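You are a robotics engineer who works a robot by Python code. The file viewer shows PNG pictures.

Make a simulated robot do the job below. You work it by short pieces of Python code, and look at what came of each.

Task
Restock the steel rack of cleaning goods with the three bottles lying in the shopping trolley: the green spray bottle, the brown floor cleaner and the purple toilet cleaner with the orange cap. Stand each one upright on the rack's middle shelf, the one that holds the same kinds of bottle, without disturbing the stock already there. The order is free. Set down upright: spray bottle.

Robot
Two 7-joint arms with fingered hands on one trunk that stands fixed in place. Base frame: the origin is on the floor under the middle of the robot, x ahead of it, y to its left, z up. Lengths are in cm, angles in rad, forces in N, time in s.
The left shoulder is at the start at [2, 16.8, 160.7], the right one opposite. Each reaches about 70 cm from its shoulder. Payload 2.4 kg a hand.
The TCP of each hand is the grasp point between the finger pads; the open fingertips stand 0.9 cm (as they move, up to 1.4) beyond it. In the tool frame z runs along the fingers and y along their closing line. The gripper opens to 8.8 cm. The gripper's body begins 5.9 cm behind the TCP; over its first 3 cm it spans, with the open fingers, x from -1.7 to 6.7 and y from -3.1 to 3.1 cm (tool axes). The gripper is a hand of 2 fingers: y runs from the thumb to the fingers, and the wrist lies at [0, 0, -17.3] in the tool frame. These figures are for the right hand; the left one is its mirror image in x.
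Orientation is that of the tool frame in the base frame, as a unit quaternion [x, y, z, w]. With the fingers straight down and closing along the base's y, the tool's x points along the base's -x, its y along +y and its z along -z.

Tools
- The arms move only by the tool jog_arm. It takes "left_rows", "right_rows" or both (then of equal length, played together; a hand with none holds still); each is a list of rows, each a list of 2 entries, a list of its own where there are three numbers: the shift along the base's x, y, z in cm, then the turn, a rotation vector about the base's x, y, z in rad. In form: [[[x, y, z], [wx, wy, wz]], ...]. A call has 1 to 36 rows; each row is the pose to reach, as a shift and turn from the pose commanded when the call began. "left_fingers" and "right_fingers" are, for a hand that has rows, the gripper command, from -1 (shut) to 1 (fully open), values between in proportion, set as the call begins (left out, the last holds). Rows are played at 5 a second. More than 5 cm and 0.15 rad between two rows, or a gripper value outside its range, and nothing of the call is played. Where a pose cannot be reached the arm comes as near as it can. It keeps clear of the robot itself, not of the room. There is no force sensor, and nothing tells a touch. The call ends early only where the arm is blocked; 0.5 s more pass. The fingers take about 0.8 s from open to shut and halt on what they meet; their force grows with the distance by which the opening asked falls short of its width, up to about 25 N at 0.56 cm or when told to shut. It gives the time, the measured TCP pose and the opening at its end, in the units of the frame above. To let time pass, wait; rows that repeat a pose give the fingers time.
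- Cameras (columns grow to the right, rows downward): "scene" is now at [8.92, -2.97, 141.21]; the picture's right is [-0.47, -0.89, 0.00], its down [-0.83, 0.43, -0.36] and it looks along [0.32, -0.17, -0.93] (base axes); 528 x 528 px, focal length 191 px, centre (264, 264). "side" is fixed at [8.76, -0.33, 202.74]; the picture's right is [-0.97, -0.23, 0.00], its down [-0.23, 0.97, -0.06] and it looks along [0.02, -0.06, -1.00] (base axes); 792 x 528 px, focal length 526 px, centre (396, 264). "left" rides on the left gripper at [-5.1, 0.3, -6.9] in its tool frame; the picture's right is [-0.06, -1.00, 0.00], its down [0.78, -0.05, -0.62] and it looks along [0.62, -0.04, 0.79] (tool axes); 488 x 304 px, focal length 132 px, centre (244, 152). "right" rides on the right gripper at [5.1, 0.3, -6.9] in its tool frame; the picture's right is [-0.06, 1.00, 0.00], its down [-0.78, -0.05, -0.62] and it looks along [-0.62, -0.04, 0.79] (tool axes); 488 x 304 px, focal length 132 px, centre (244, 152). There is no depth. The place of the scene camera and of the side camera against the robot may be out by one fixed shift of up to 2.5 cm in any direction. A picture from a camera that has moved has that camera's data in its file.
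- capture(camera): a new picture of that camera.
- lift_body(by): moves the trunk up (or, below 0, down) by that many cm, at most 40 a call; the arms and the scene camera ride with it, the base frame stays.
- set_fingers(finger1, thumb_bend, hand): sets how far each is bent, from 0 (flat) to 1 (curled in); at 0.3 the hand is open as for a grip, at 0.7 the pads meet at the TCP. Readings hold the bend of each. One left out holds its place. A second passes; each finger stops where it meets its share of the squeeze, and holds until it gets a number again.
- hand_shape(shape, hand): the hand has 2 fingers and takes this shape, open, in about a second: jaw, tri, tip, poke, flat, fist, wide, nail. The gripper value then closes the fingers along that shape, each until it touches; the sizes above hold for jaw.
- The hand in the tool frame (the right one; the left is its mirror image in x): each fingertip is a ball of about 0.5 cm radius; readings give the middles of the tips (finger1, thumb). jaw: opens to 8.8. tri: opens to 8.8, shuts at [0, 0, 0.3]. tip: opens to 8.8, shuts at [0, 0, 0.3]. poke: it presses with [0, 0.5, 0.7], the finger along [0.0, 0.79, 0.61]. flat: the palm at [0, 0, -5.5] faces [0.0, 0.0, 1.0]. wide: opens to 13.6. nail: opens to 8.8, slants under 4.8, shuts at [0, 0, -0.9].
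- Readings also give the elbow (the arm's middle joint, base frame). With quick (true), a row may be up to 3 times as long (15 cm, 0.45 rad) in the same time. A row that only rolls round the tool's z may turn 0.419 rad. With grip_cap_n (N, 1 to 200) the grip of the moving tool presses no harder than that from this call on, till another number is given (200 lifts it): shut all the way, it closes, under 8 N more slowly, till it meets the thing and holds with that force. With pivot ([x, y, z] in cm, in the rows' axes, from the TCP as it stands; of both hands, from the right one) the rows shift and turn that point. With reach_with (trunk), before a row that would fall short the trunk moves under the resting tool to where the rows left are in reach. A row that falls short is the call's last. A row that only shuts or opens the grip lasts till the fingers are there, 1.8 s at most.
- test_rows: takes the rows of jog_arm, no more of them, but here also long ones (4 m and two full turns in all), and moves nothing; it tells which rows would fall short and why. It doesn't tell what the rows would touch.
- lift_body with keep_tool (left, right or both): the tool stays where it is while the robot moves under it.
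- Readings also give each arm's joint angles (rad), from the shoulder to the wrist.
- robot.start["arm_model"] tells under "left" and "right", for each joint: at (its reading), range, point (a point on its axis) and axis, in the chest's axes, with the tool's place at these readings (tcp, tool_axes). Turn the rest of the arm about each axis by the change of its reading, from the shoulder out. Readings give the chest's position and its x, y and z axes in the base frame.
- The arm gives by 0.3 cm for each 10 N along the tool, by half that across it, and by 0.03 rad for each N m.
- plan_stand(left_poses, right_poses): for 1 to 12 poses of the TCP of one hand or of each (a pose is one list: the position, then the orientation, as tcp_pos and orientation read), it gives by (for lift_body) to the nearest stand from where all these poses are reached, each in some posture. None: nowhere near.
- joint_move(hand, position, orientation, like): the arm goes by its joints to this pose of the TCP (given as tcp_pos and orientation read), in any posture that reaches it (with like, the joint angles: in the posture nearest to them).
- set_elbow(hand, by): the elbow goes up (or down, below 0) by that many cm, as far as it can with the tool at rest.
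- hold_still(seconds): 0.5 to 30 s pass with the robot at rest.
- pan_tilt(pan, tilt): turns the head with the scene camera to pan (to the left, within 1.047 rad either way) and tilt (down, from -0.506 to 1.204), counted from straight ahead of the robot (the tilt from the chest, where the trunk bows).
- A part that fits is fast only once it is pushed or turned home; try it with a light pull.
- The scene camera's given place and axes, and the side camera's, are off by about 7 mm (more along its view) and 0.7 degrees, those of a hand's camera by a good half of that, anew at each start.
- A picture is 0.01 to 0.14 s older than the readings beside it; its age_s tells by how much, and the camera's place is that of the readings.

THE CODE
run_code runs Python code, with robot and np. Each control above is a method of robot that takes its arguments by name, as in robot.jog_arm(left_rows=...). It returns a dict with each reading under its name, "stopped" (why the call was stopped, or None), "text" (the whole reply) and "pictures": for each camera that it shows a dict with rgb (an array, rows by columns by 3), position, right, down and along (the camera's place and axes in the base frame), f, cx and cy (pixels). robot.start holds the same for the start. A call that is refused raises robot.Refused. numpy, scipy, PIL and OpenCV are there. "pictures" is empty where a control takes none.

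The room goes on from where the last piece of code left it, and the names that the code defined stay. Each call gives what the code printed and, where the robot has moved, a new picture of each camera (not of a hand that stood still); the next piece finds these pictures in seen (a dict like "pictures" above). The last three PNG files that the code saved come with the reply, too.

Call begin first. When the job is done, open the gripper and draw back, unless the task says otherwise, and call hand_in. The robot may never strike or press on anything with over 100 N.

Request:
begin()

```text
The code runs in /workdir/runs/start0.
clock: 0.0
left_tcp_pos: [22.86, 33.27, 125.07]
left_orientation: [-0.001, 1.0, -0.001, -0.001]
left_finger_gap: 8.78
left_shape: jaw
left_bend: [0.3, 0.3]
left_fingertips: [[0.01, 4.89, 0.32], [0.04, -5.02, 0.36]]
left_joint angles: [-0.394, 0.887, 0.127, 2.04, 0.86, -1.576, 1.854]
left_elbow: [-2.22, 37.91, 143.96]
right_tcp_pos: [30.09, 3.16, 127.71]
right_orientation: [0.0, 1.0, -0.001, -0.001]
right_finger_gap: 8.82
right_shape: jaw
right_bend: [0.3, 0.3]
right_fingertips: [[0.0, 4.9, 0.33], [0.0, -4.91, 0.22]]
right_joint angles: [1.061, 0.276, -1.569, 1.752, 1.063, -1.527, -0.084]
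right_elbow: [25.28, -21.61, 147.55]
trunk travel left (down, up): [-83.5, 1.5]
chest position: [0.37, 0.26, 160.68]
chest axes: [[1.0, 0.0004, -0.002], [-0.0004, 1.0, -0.0013], [0.002, 0.0013, 1.0]]
head pan, tilt: [-0.483, 1.201]
at 0 s; pictures: scene, right, left, side
```

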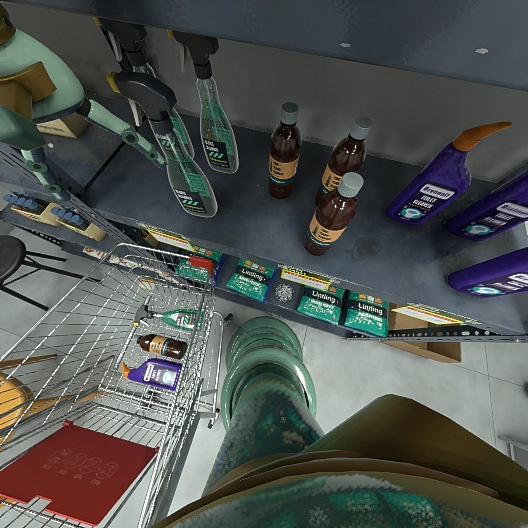

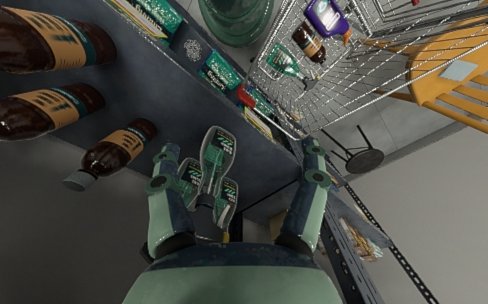

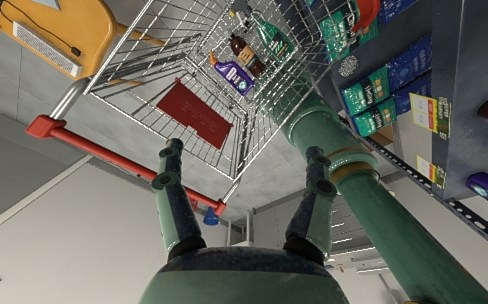

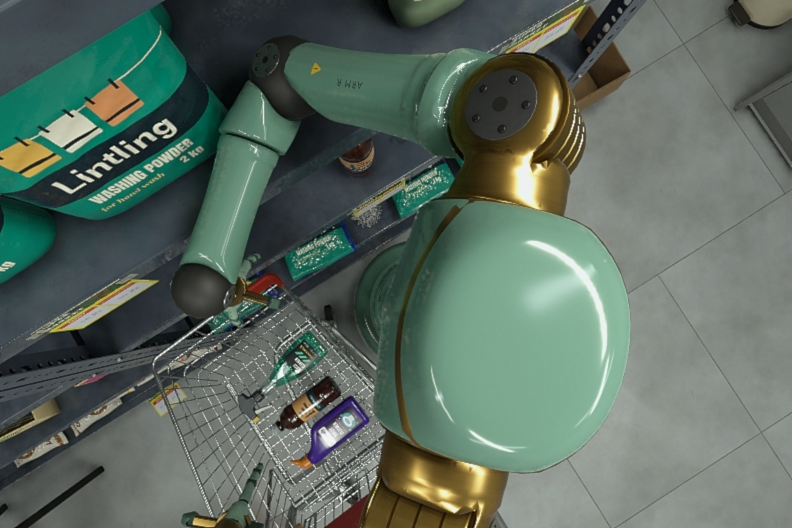

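```python
import pprint, os
from PIL import Image
s=robot.start
for k,v in s.items():
    if k not in('pictures','text'): print(k, v)
for c,p in s['pictures'].items():
    print(c,{k:(v if k!='rgb' else v.shape) for k,v in p.items()})
def save(p,name,scale=2,box=None):
    im=Image.fromarray(np.asarray(p['rgb']).astype('uint8'))
    if box: im=im.crop(box)
    im=im.resize((int(im.width*scale),int(im.height*scale)),Image.LANCZOS); im.save(name)
save(s['pictures']['scene'],'a.png',2.5)
save(s['pictures']['side'],'b.png',2)
print([m for m in dir(robot) if not m.startswith('_')])
```

```text
stopped None
clock 0.0
left_tcp_pos [22.86, 33.27, 125.07]
left_orientation [-0.001, 1.0, -0.001, -0.001]
left_finger_gap 8.78
left_shape jaw
left_bend [0.3, 0.3]
left_fingertips [[0.01, 4.89, 0.32], [0.04, -5.02, 0.36]]
left_joint angles [-0.394, 0.887, 0.127, 2.04, 0.86, -1.576, 1.854]
left_elbow [-2.22, 37.91, 143.96]
right_tcp_pos [30.09, 3.16, 127.71]
right_orientation [0.0, 1.0, -0.001, -0.001]
right_finger_gap 8.82
right_shape jaw
right_bend [0.3, 0.3]
right_fingertips [[0.0, 4.9, 0.33], [0.0, -4.91, 0.22]]
right_joint angles [1.061, 0.276, -1.569, 1.752, 1.063, -1.527, -0.084]
right_elbow [25.28, -21.61, 147.55]
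trunk travel left (down, up) [-83.5, 1.5]
chest position [0.37, 0.26, 160.68]
chest axes [[1.0, 0.0004, -0.002], [-0.0004, 1.0, -0.0013], [0.002, 0.0013, 1.0]]
head pan, tilt [-0.483, 1.201]
arm_model {'left': {'at': [-0.39392, 0.88628, 0.12776, 2.04099, 0.86045, -1.57638, 1.85424], 'range': [[-1.15192, 2.96706], [-0.40143, 2.56563], [-2.56563, 2.56563], [0.03491, 2.51327], [-2.86234, 2.86234], [-2.00713, 2.00713], [-3.00197, 3.00197]], 'point': [[1.65, 10.17, 0.05], [1.65, 16.58, 0.06], [-0.3, 22.87, -4.67], [-2.25, 37.77, -16.5], [6.01, 37.54, -18.23], [22.31, 32.8, -18.09], [22.33, 32.81, -23.59]], 'axis': [[0.0, -1.0, -0.0013], [0.9242, 0.0005, -0.3818], [0.2414, -0.7755, 0.5834], [-0.1757, -0.6262, -0.7596], [-0.9602, 0.2791, -0.0081], [-0.2791, -0.9603, -0.0024], [-0.003, -0.0016, 1.0]], 'slides': [False, False, False, False, False, False, False], 'tcp': [22.36, 32.83, -35.4], 'tool_axes': [[-1.0, -0.0006, -0.003], [-0.0006, 1.0, 0.0016], [0.003, 0.0016, -1.0]]}, 'right': {'at': [1.06151, 0.27629, -1.5687, 1.75249, 1.06291, -1.52681, -0.08447], 'range': [[-1.15192, 2.96706], [-0.40143, 2.56563], [-2.56563, 2.56563], [0.03491, 2.51327], [-2.86234, 2.86234], [-2.00713, 2.00713], [-3.00197, 3.00197]], 'point': [[1.65, -10.58, 0.03], [1.65, -16.99, 0.02], [8.48, -19.19, -3.78], [25.05, -21.7, -12.98], [28.11, -14.01, -14.65], [29.53, 2.89, -15.38], [29.55, 2.89, -20.88]], 'axis': [[0.0, -1.0, -0.0013], [-0.4856, 0.0011, -0.8742], [0.841, -0.2722, -0.4676], [0.4851, -0.0031, 0.8744], [0.0837, 0.9956, -0.0429], [0.9965, -0.0836, 0.003], [0.0031, 0.0009, -1.0]], 'slides': [False, False, False, False, False, False, False], 'tcp': [29.58, 2.91, -32.69], 'tool_axes': [[-1.0, -0.0008, -0.0031], [-0.0008, 1.0, 0.0009], [0.0031, 0.0009, -1.0]]}}
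scene {'position': array([  8.92,  -2.97, 141.21]), 'right': array([-0.4651, -0.8853,  0.0021]), 'down': array([-0.8259,  0.433 , -0.3611]), 'along': array([ 0.3188, -0.1697, -0.9325]), 'f': 191.0, 'cx': 264.0, 'cy': 264.0, 'age_s': 0.047, 'rgb': (528, 528, 3)}
right {'position': array([ 25.04,   3.72, 134.67]), 'right': array([ 0.0605,  0.9982, -0.0028]), 'down': array([ 0.7847, -0.0459,  0.6182]), 'along': array([ 0.617 , -0.0396, -0.786 ]), 'f': 132.5, 'cx': 244.0, 'cy': 152.0, 'age_s': 0.039, 'rgb': (304, 488, 3)}
left {'position': array([ 28.06,  33.46, 132.03]), 'right': array([ 6.24e-02, -9.98e-01,  9.00e-04]), 'down': array([-0.7837, -0.0484,  0.6192]), 'along': array([-0.6179, -0.0394, -0.7852]), 'f': 132.5, 'cx': 244.0, 'cy': 152.0, 'age_s': 0.029, 'rgb': (304, 488, 3)}
side {'position': array([  8.76,  -0.33, 202.74]), 'right': array([-0.972, -0.235,  0.   ]), 'down': array([-0.2345,  0.97  , -0.0646]), 'along': array([ 0.0152, -0.0628, -0.9979]), 'f': 526.2, 'cx': 396.0, 'cy': 264.0, 'age_s': 0.055, 'rgb': (528, 792, 3)}
['Refused', 'start']
at 0 s; pictures: a.png, b.png
```

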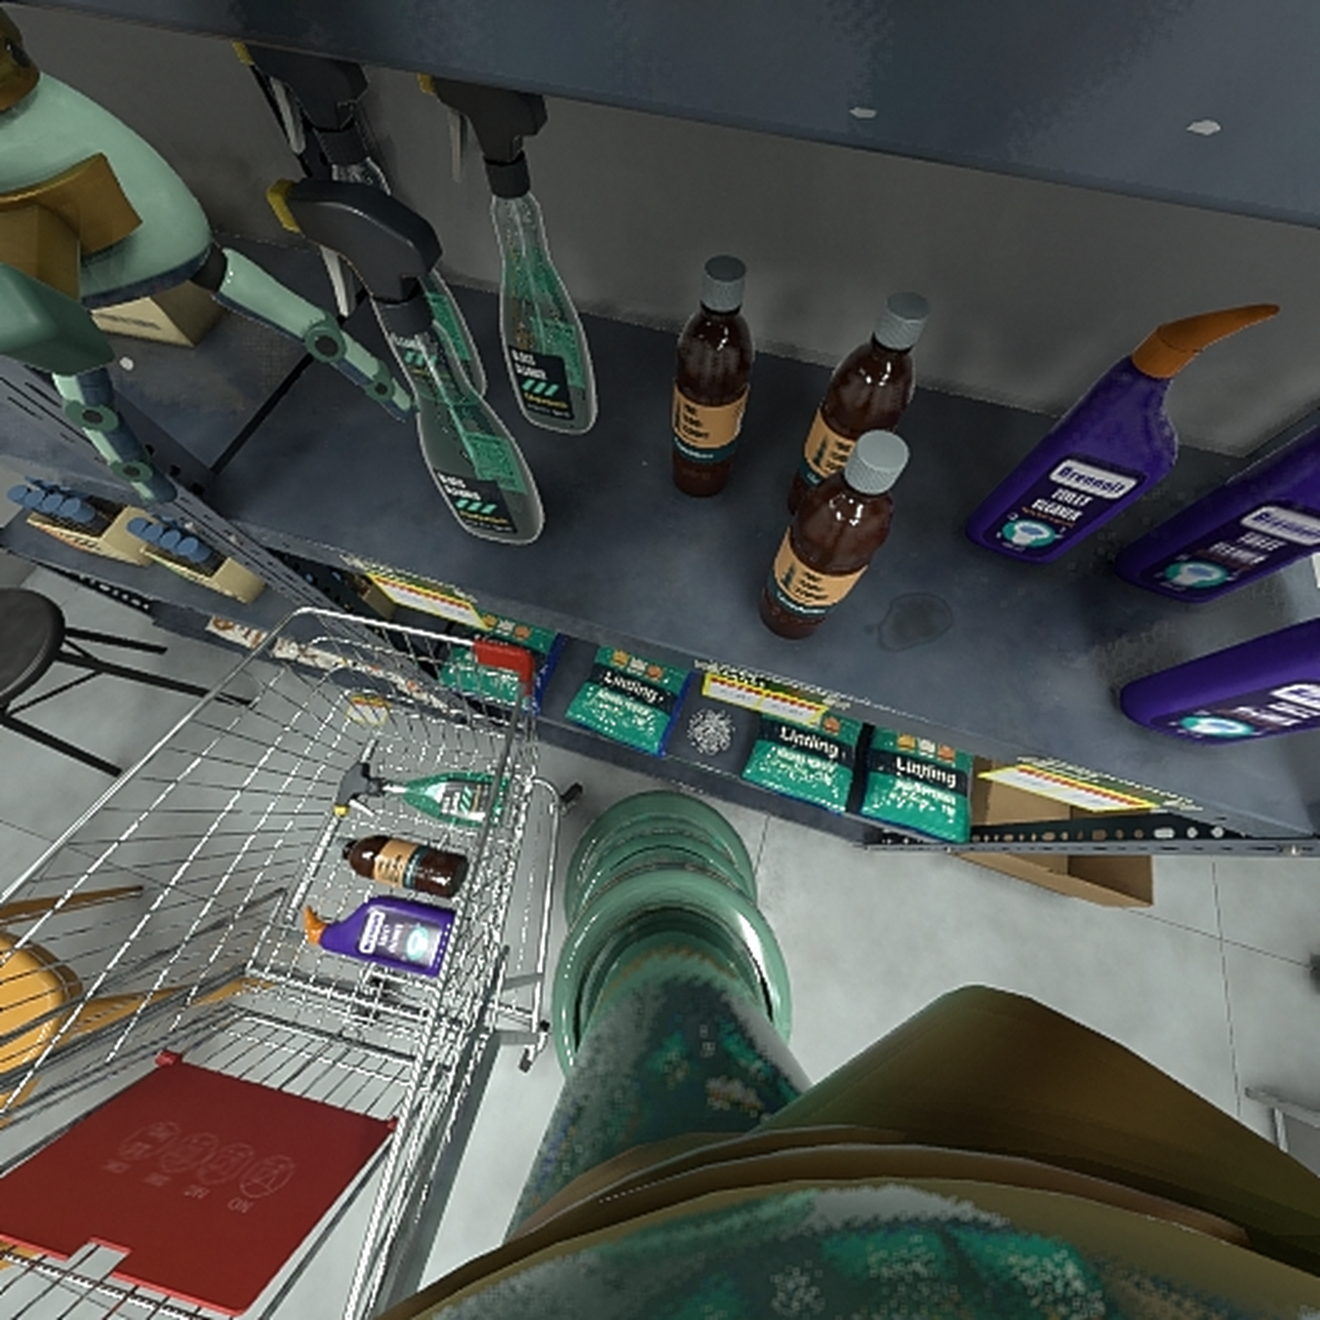

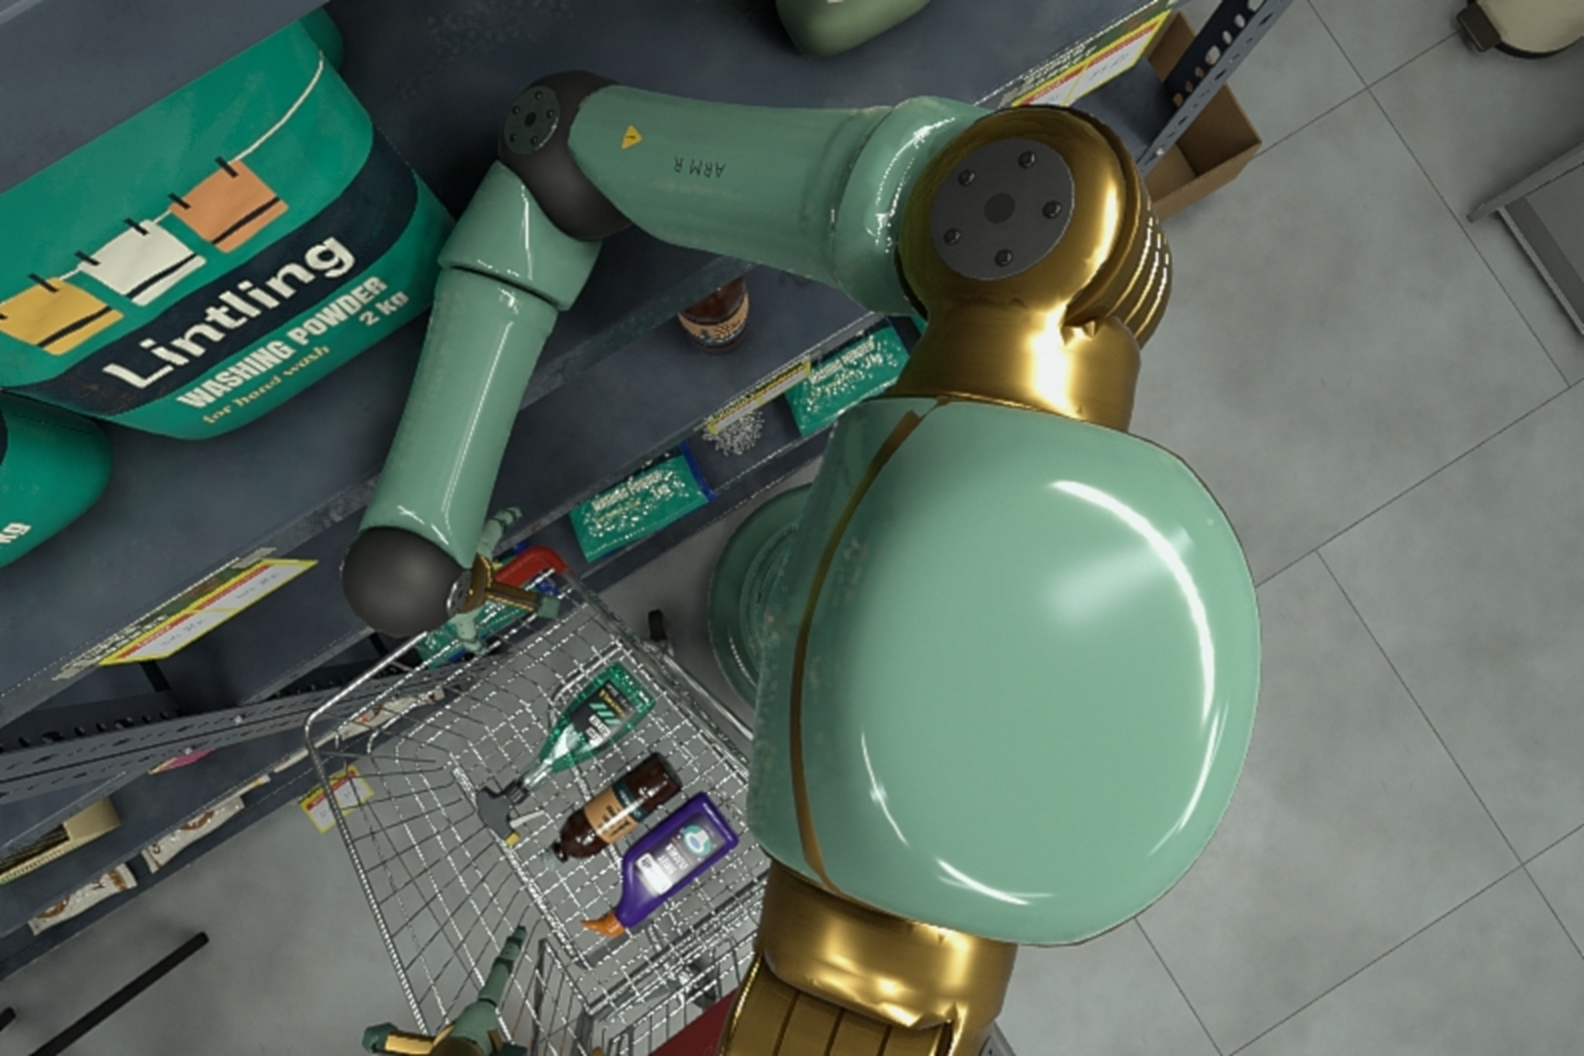

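```python
from scipy.spatial.transform import Rotation as R
from PIL import ImageDraw
np.set_printoptions(precision=2,suppress=True,linewidth=150)
P0=s['pictures']
def ray(p,u,v):
    d=np.array(p['along'])+np.array(p['right'])*(u-p['cx'])/p['f']+np.array(p['down'])*(v-p['cy'])/p['f']
    return np.array(p['position'],float),d/np.linalg.norm(d)
def proj(p,X):
    d=np.array(X,float)-p['position']; z=d@p['along']
    return np.array([p['cx']+p['f']*(d@p['right'])/z,p['cy']+p['f']*(d@p['down'])/z])
def tri(*obs):
    A=np.zeros((3,3));b=np.zeros(3);rs=[]
    for p,u,v in obs:
        o,d=ray(p,u,v);M=np.eye(3)-np.outer(d,d);A+=M;b+=M@o;rs.append((o,M))
    X=np.linalg.solve(A,b)
    return X,np.array([np.linalg.norm(M@(X-o)) for o,M in rs])
def onz(p,u,v,z):
    o,d=ray(p,u,v);return o+d*(z-o[2])/d[2]
def zoom(p,name,box=None,scale=4,grid=20,pts=None):
    im=Image.fromarray(np.asarray(p['rgb']).astype('uint8'))
    if box is None: box=(0,0,im.width,im.height)
    im=im.crop(box); im=im.resize((int(im.width*scale),int(im.height*scale)),Image.BICUBIC)
    d=ImageDraw.Draw(im)
    if grid:
        for u in range((box[0]//grid+1)*grid,box[2],grid):
            x=(u-box[0])*scale; d.line([x,0,x,8],fill='yellow'); d.text((x+2,8),str(u),fill='yellow')
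            for v in range((box[1]//grid+1)*grid,box[3],grid):
                y=(v-box[1])*scale; d.ellipse([x-1,y-1,x+1,y+1],fill='yellow')
        for v in range((box[1]//grid+1)*grid,box[3],grid):
            y=(v-box[1])*scale; d.line([0,y,8,y],fill='yellow'); d.text((10,y-4),str(v),fill='yellow')
    if pts is not None:
        for X in pts:
            dd=np.array(X,float)-p['position']
            if dd@p['along']<=0: continue
            u,v=proj(p,X);x=(u-box[0])*scale;y=(v-box[1])*scale
            d.ellipse([x-3,y-3,x+3,y+3],outline='red',fill='red')
    im.save(name)
zoom(P0['right'],'a.png',scale=3.2)
zoom(P0['left'],'b.png',scale=3.2)
zoom(P0['side'],'c.png',(130,250,420,528),scale=4.5)
```

```text
at 0 s; pictures: a.png, b.png, c.png
```

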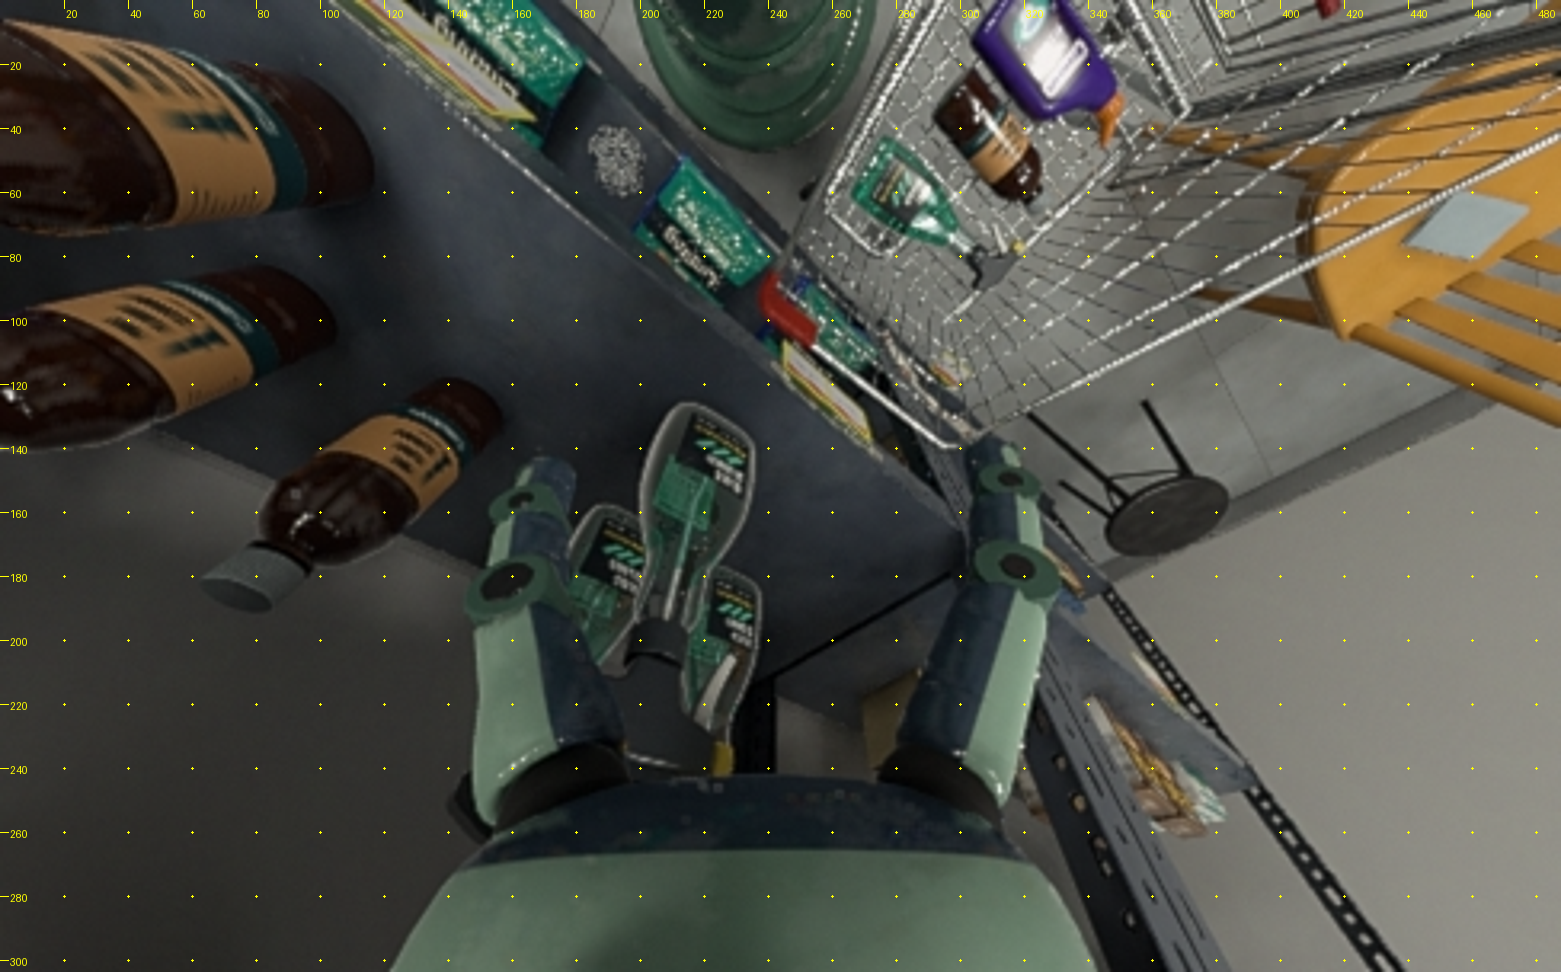

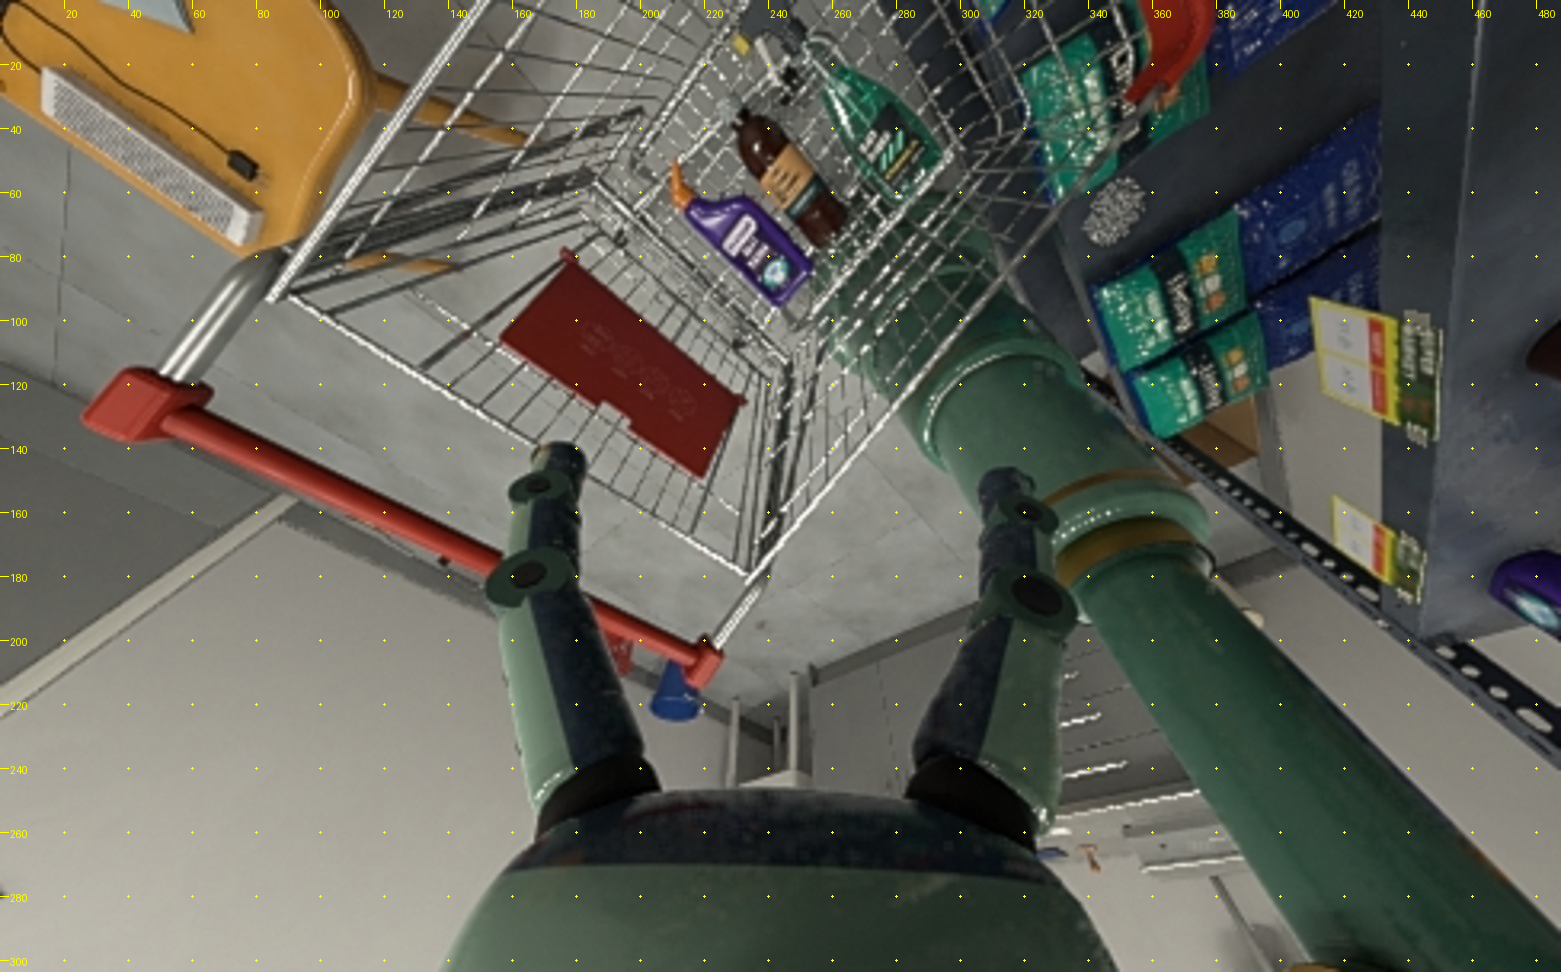

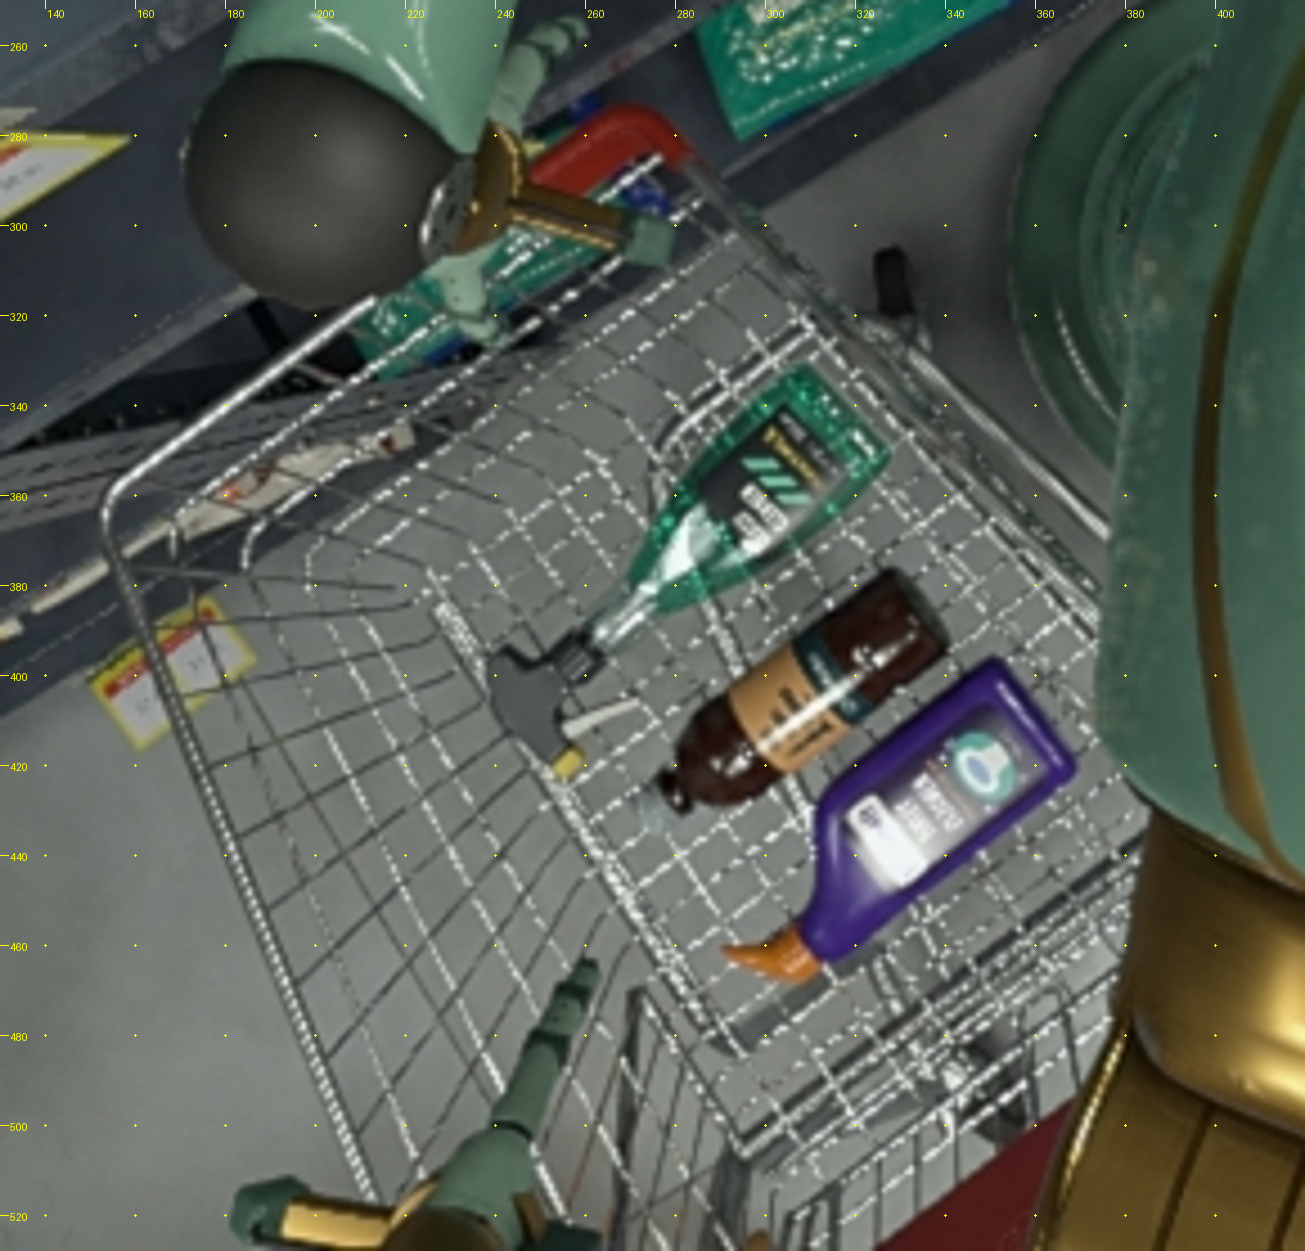

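```python
S,Rr,L,D=P0['scene'],P0['right'],P0['left'],P0['side']
def T(n,*o):
    X,r=tri(*o);print(n,X,r);return X
T('purple tip',(D,291,461),(L,210.5,50),(Rr,345,46),(S,306/2.5,907/2.5))
T('spray yellow',(D,256,420),(L,231.5,14),(Rr,318,77),(S,341/2.5,811/2.5))
T('purple logo',(D,348,420),(L,242,85),(S,420/2.5,942/2.5))
T('brown neck',(D,280,426),(L,232,37),(Rr,322,60),(S,349/2.5,850/2.5))
T('purple corner A',(D,351,396),(L,254,81),(Rr,304,12))
T('purple corner B',(D,369,421),(L,244,96),(S,440/2.5,974/2.5))
T('spray cornerA',(D,309,331),(L,295,47),(Rr,266,58))
T('spray cornerB',(D,328,351),(L,281,63),(Rr,277,43))
T('trolley red corner',(D,272,276),(Rr,238,91),(S,527/2.5,655/2.5))
T('trolley far corner',(D,153,362),(Rr,299,139),(S,303/2.5,610/2.5))
T('seat corner1',(L,177,79),(S,165/2.5,1057/2.5))
T('seat corner2',(L,232,125),(S,393/2.5,1125/2.5))
T('brown cap L',(Rr,74,185),(S,725/2.5,268/2.5))
T('spray front nozzle',(Rr,226,238),(S,282/2.5,203/2.5))
T('spray front base',(Rr,222,127),(S,500/2.5,541/2.5))
T('brown L base',(Rr,151,123),(S,697/2.5,494/2.5))
T('tag1 corner',(Rr,244,106),(S,485/2.5,622/2.5))
T('tag2 corner',(Rr,167,38),(S,703/2.5,700/2.5),(L,409,92))
T('scourer',(Rr,192,50),(S,712/2.5,733/2.5),(L,348,66),(D,368,216))
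zoom(S,'a.png',(0,0,264,264),scale=5)
zoom(S,'b.png',(264,80,528,380),scale=5)
zoom(S,'c.png',(0,200,264,528),scale=4)
```

```text
purple tip [26.29 48.05 60.01] [0.59 0.31 0.83 0.48]
spray yellow [37.46 39.07 61.62] [0.58 0.44 0.95 0.69]
purple logo [13.58 33.66 61.89] [0.13 0.32 0.2 ]
brown neck [30.82 38.83 62.34] [0.63 0.52 0.87 0.73]
purple corner A [14.99 27.97 58.46] [0.66 0.5  0.31]
purple corner B [ 8.35 32.52 61.53] [0.38 0.52 0.14]
spray cornerA [29.16 13.07 64.12] [0.42 0.36 0.22]
spray cornerB [23.67 17.28 62.96] [0.77 0.27 0.63]
trolley red corner [36.72  1.19 85.1 ] [0.26 0.42 0.28]
trolley far corner [59.21 26.8  82.13] [0.24 0.75 0.52]
seat corner1 [15.77 60.83 69.82] [0.32 0.32]
seat corner2 [-3.2  37.65 71.03] [0.22 0.22]
brown cap L [ 40.34 -24.55 120.67] [0.72 0.72]
spray front nozzle [ 44.95  -0.05 127.35] [0.46 0.46]
spray front base [ 40.68  -2.63 102.73] [0.77 0.77]
brown L base [ 40.34 -24.5   98.02] [0.88 0.88]
tag1 corner [39.46  3.15 91.95] [0.52 0.52]
tag2 corner [ 20.91 -14.98  90.77] [1.19 1.33 0.27]
scourer [ 23.26 -22.56  47.68] [1.43 1.09 0.56 0.87]
at 0 s; pictures: a.png, b.png, c.png
```

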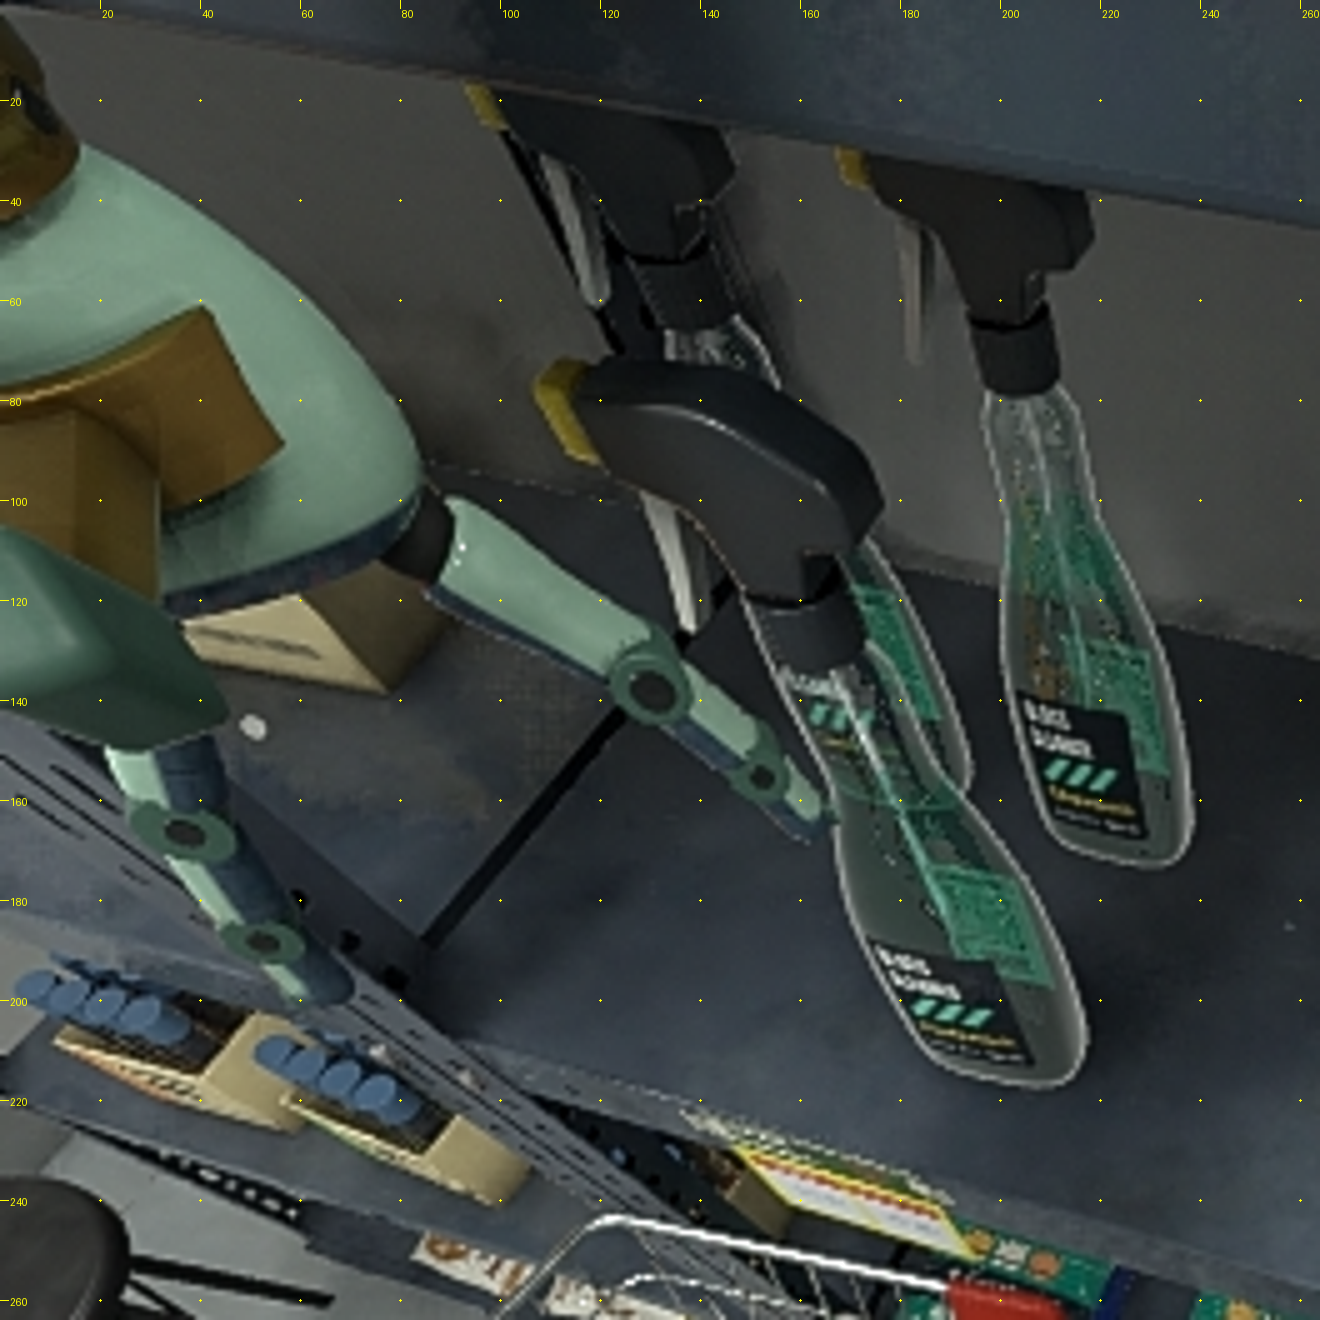

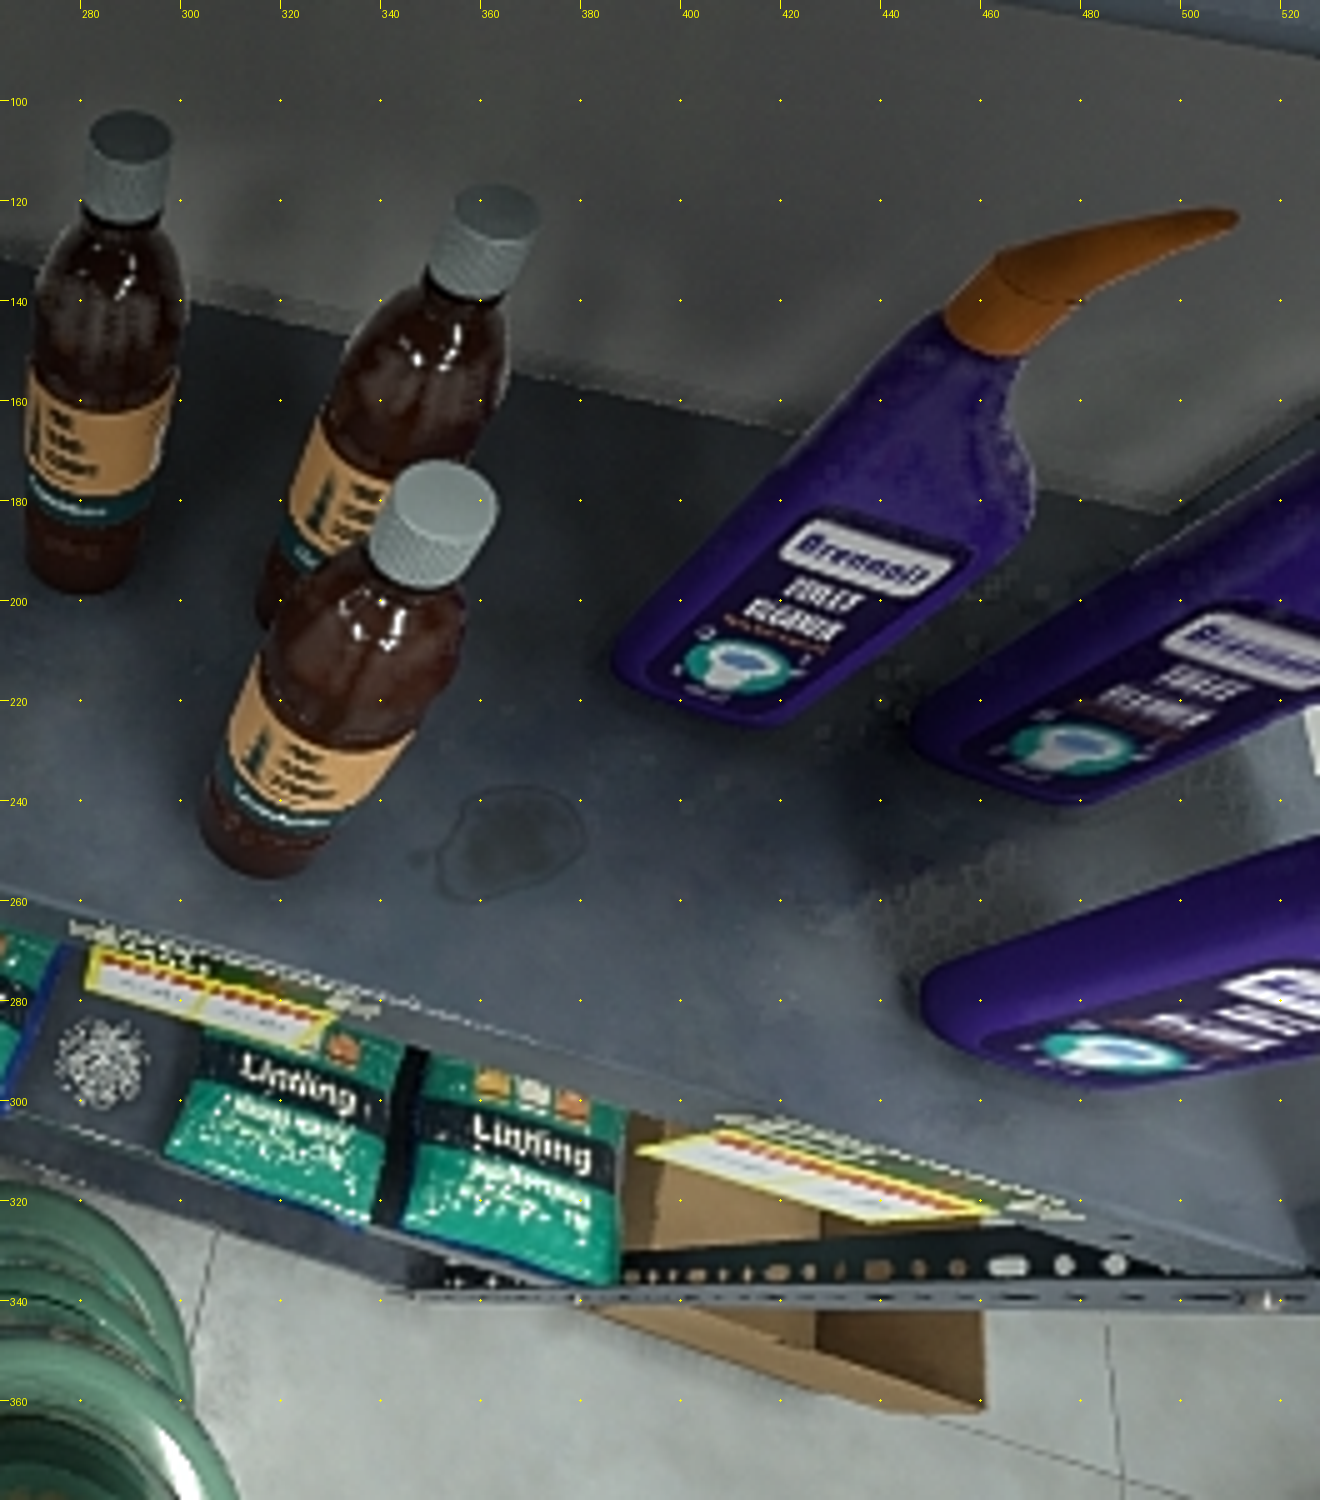

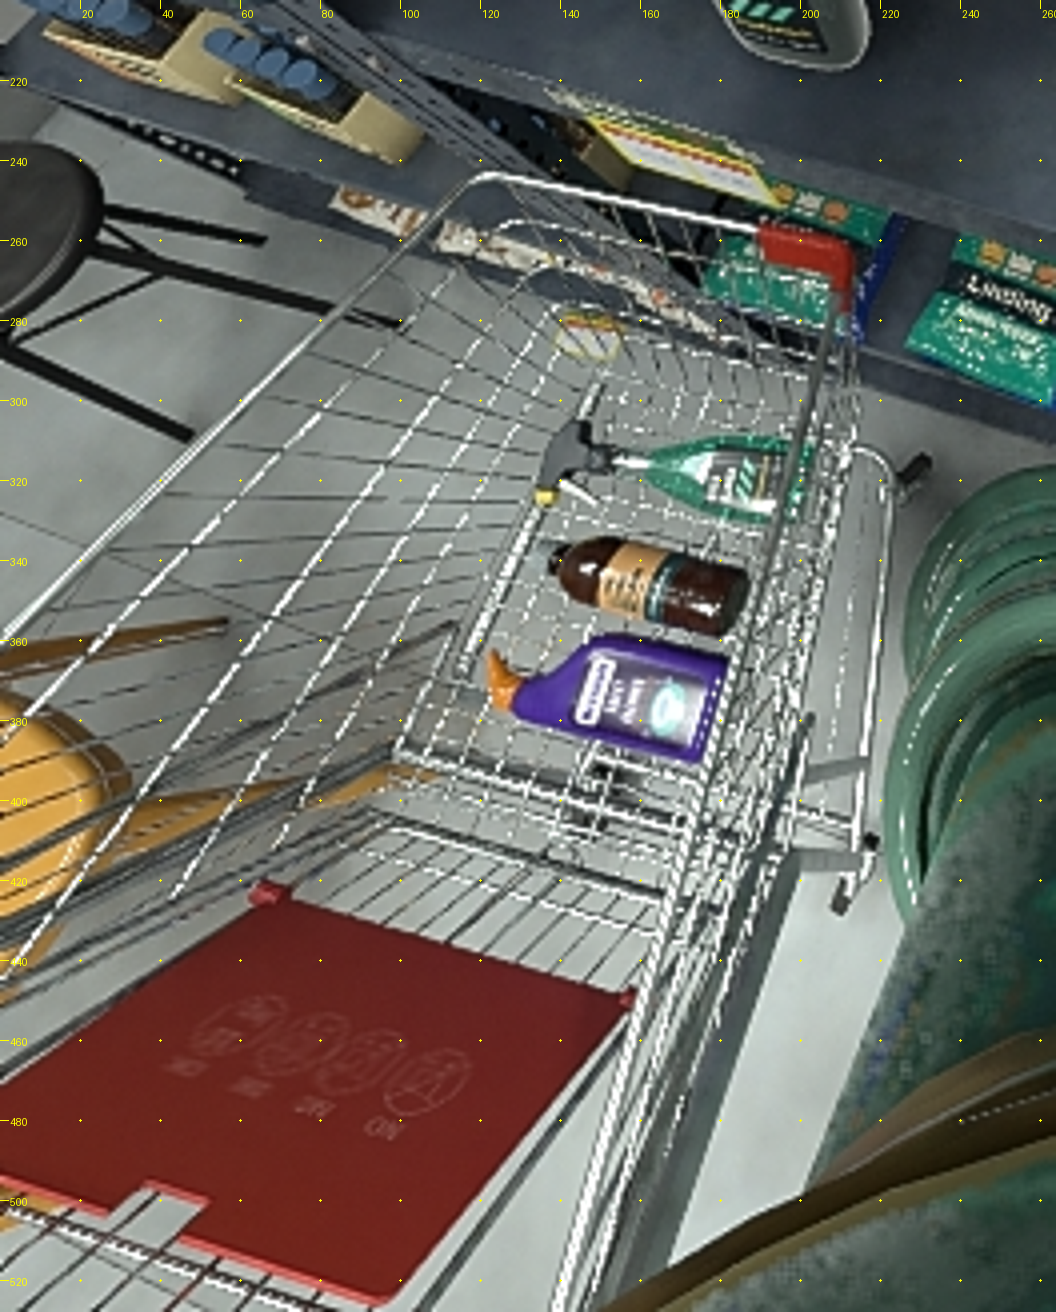

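```python
V={}
for nm,(pa,ti) in dict(a=(-0.8,0.3),b=(-1.04,0.9),c=(0.9,1.0)).items():
    r=robot.pan_tilt(pan=pa,tilt=ti)
    p=r['pictures'].get('scene') or robot.capture(camera='scene')['pictures']['scene']
    V[nm]=p; print(nm,p['position'],p['along'])
    zoom(p,nm+'.png',scale=2.5,grid=40)
print(r['text'])
```

```text
a [ 11.65  -8.77 150.55] [ 0.67 -0.68 -0.3 ]
b [  8.87  -7.35 143.69] [ 0.38 -0.49 -0.78]
c [  8.35   7.04 142.76] [ 0.33  0.42 -0.84]
clock: 5.2
left_tcp_pos: [22.83, 33.24, 125.07]
left_orientation: [0.0, 1.0, -0.001, -0.001]
left_finger_gap: 8.78
left_shape: jaw
left_bend: [0.3, 0.3]
left_fingertips: [[0.01, 4.89, 0.32], [0.04, -5.02, 0.36]]
left_joint angles: [-0.394, 0.887, 0.129, 2.042, 0.862, -1.578, 1.855]
left_elbow: [-2.22, 37.91, 143.96]
right_tcp_pos: [30.05, 3.14, 127.73]
right_orientation: [0.001, 1.0, -0.001, -0.001]
right_finger_gap: 8.82
right_shape: jaw
right_bend: [0.3, 0.3]
right_fingertips: [[0.0, 4.9, 0.33], [0.0, -4.91, 0.22]]
right_joint angles: [1.061, 0.276, -1.569, 1.754, 1.065, -1.529, -0.084]
right_elbow: [25.42, -21.47, 147.37]
trunk travel left (down, up): [-83.5, 1.5]
chest position: [0.36, 0.27, 160.68]
chest axes: [[1.0, 0.0, -0.002], [0.0, 1.0, -0.0013], [0.002, 0.0013, 1.0]]
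head pan, tilt: [0.899, 1.0]
at 5 s; pictures: scene, side, a.png, b.png, c.png
```

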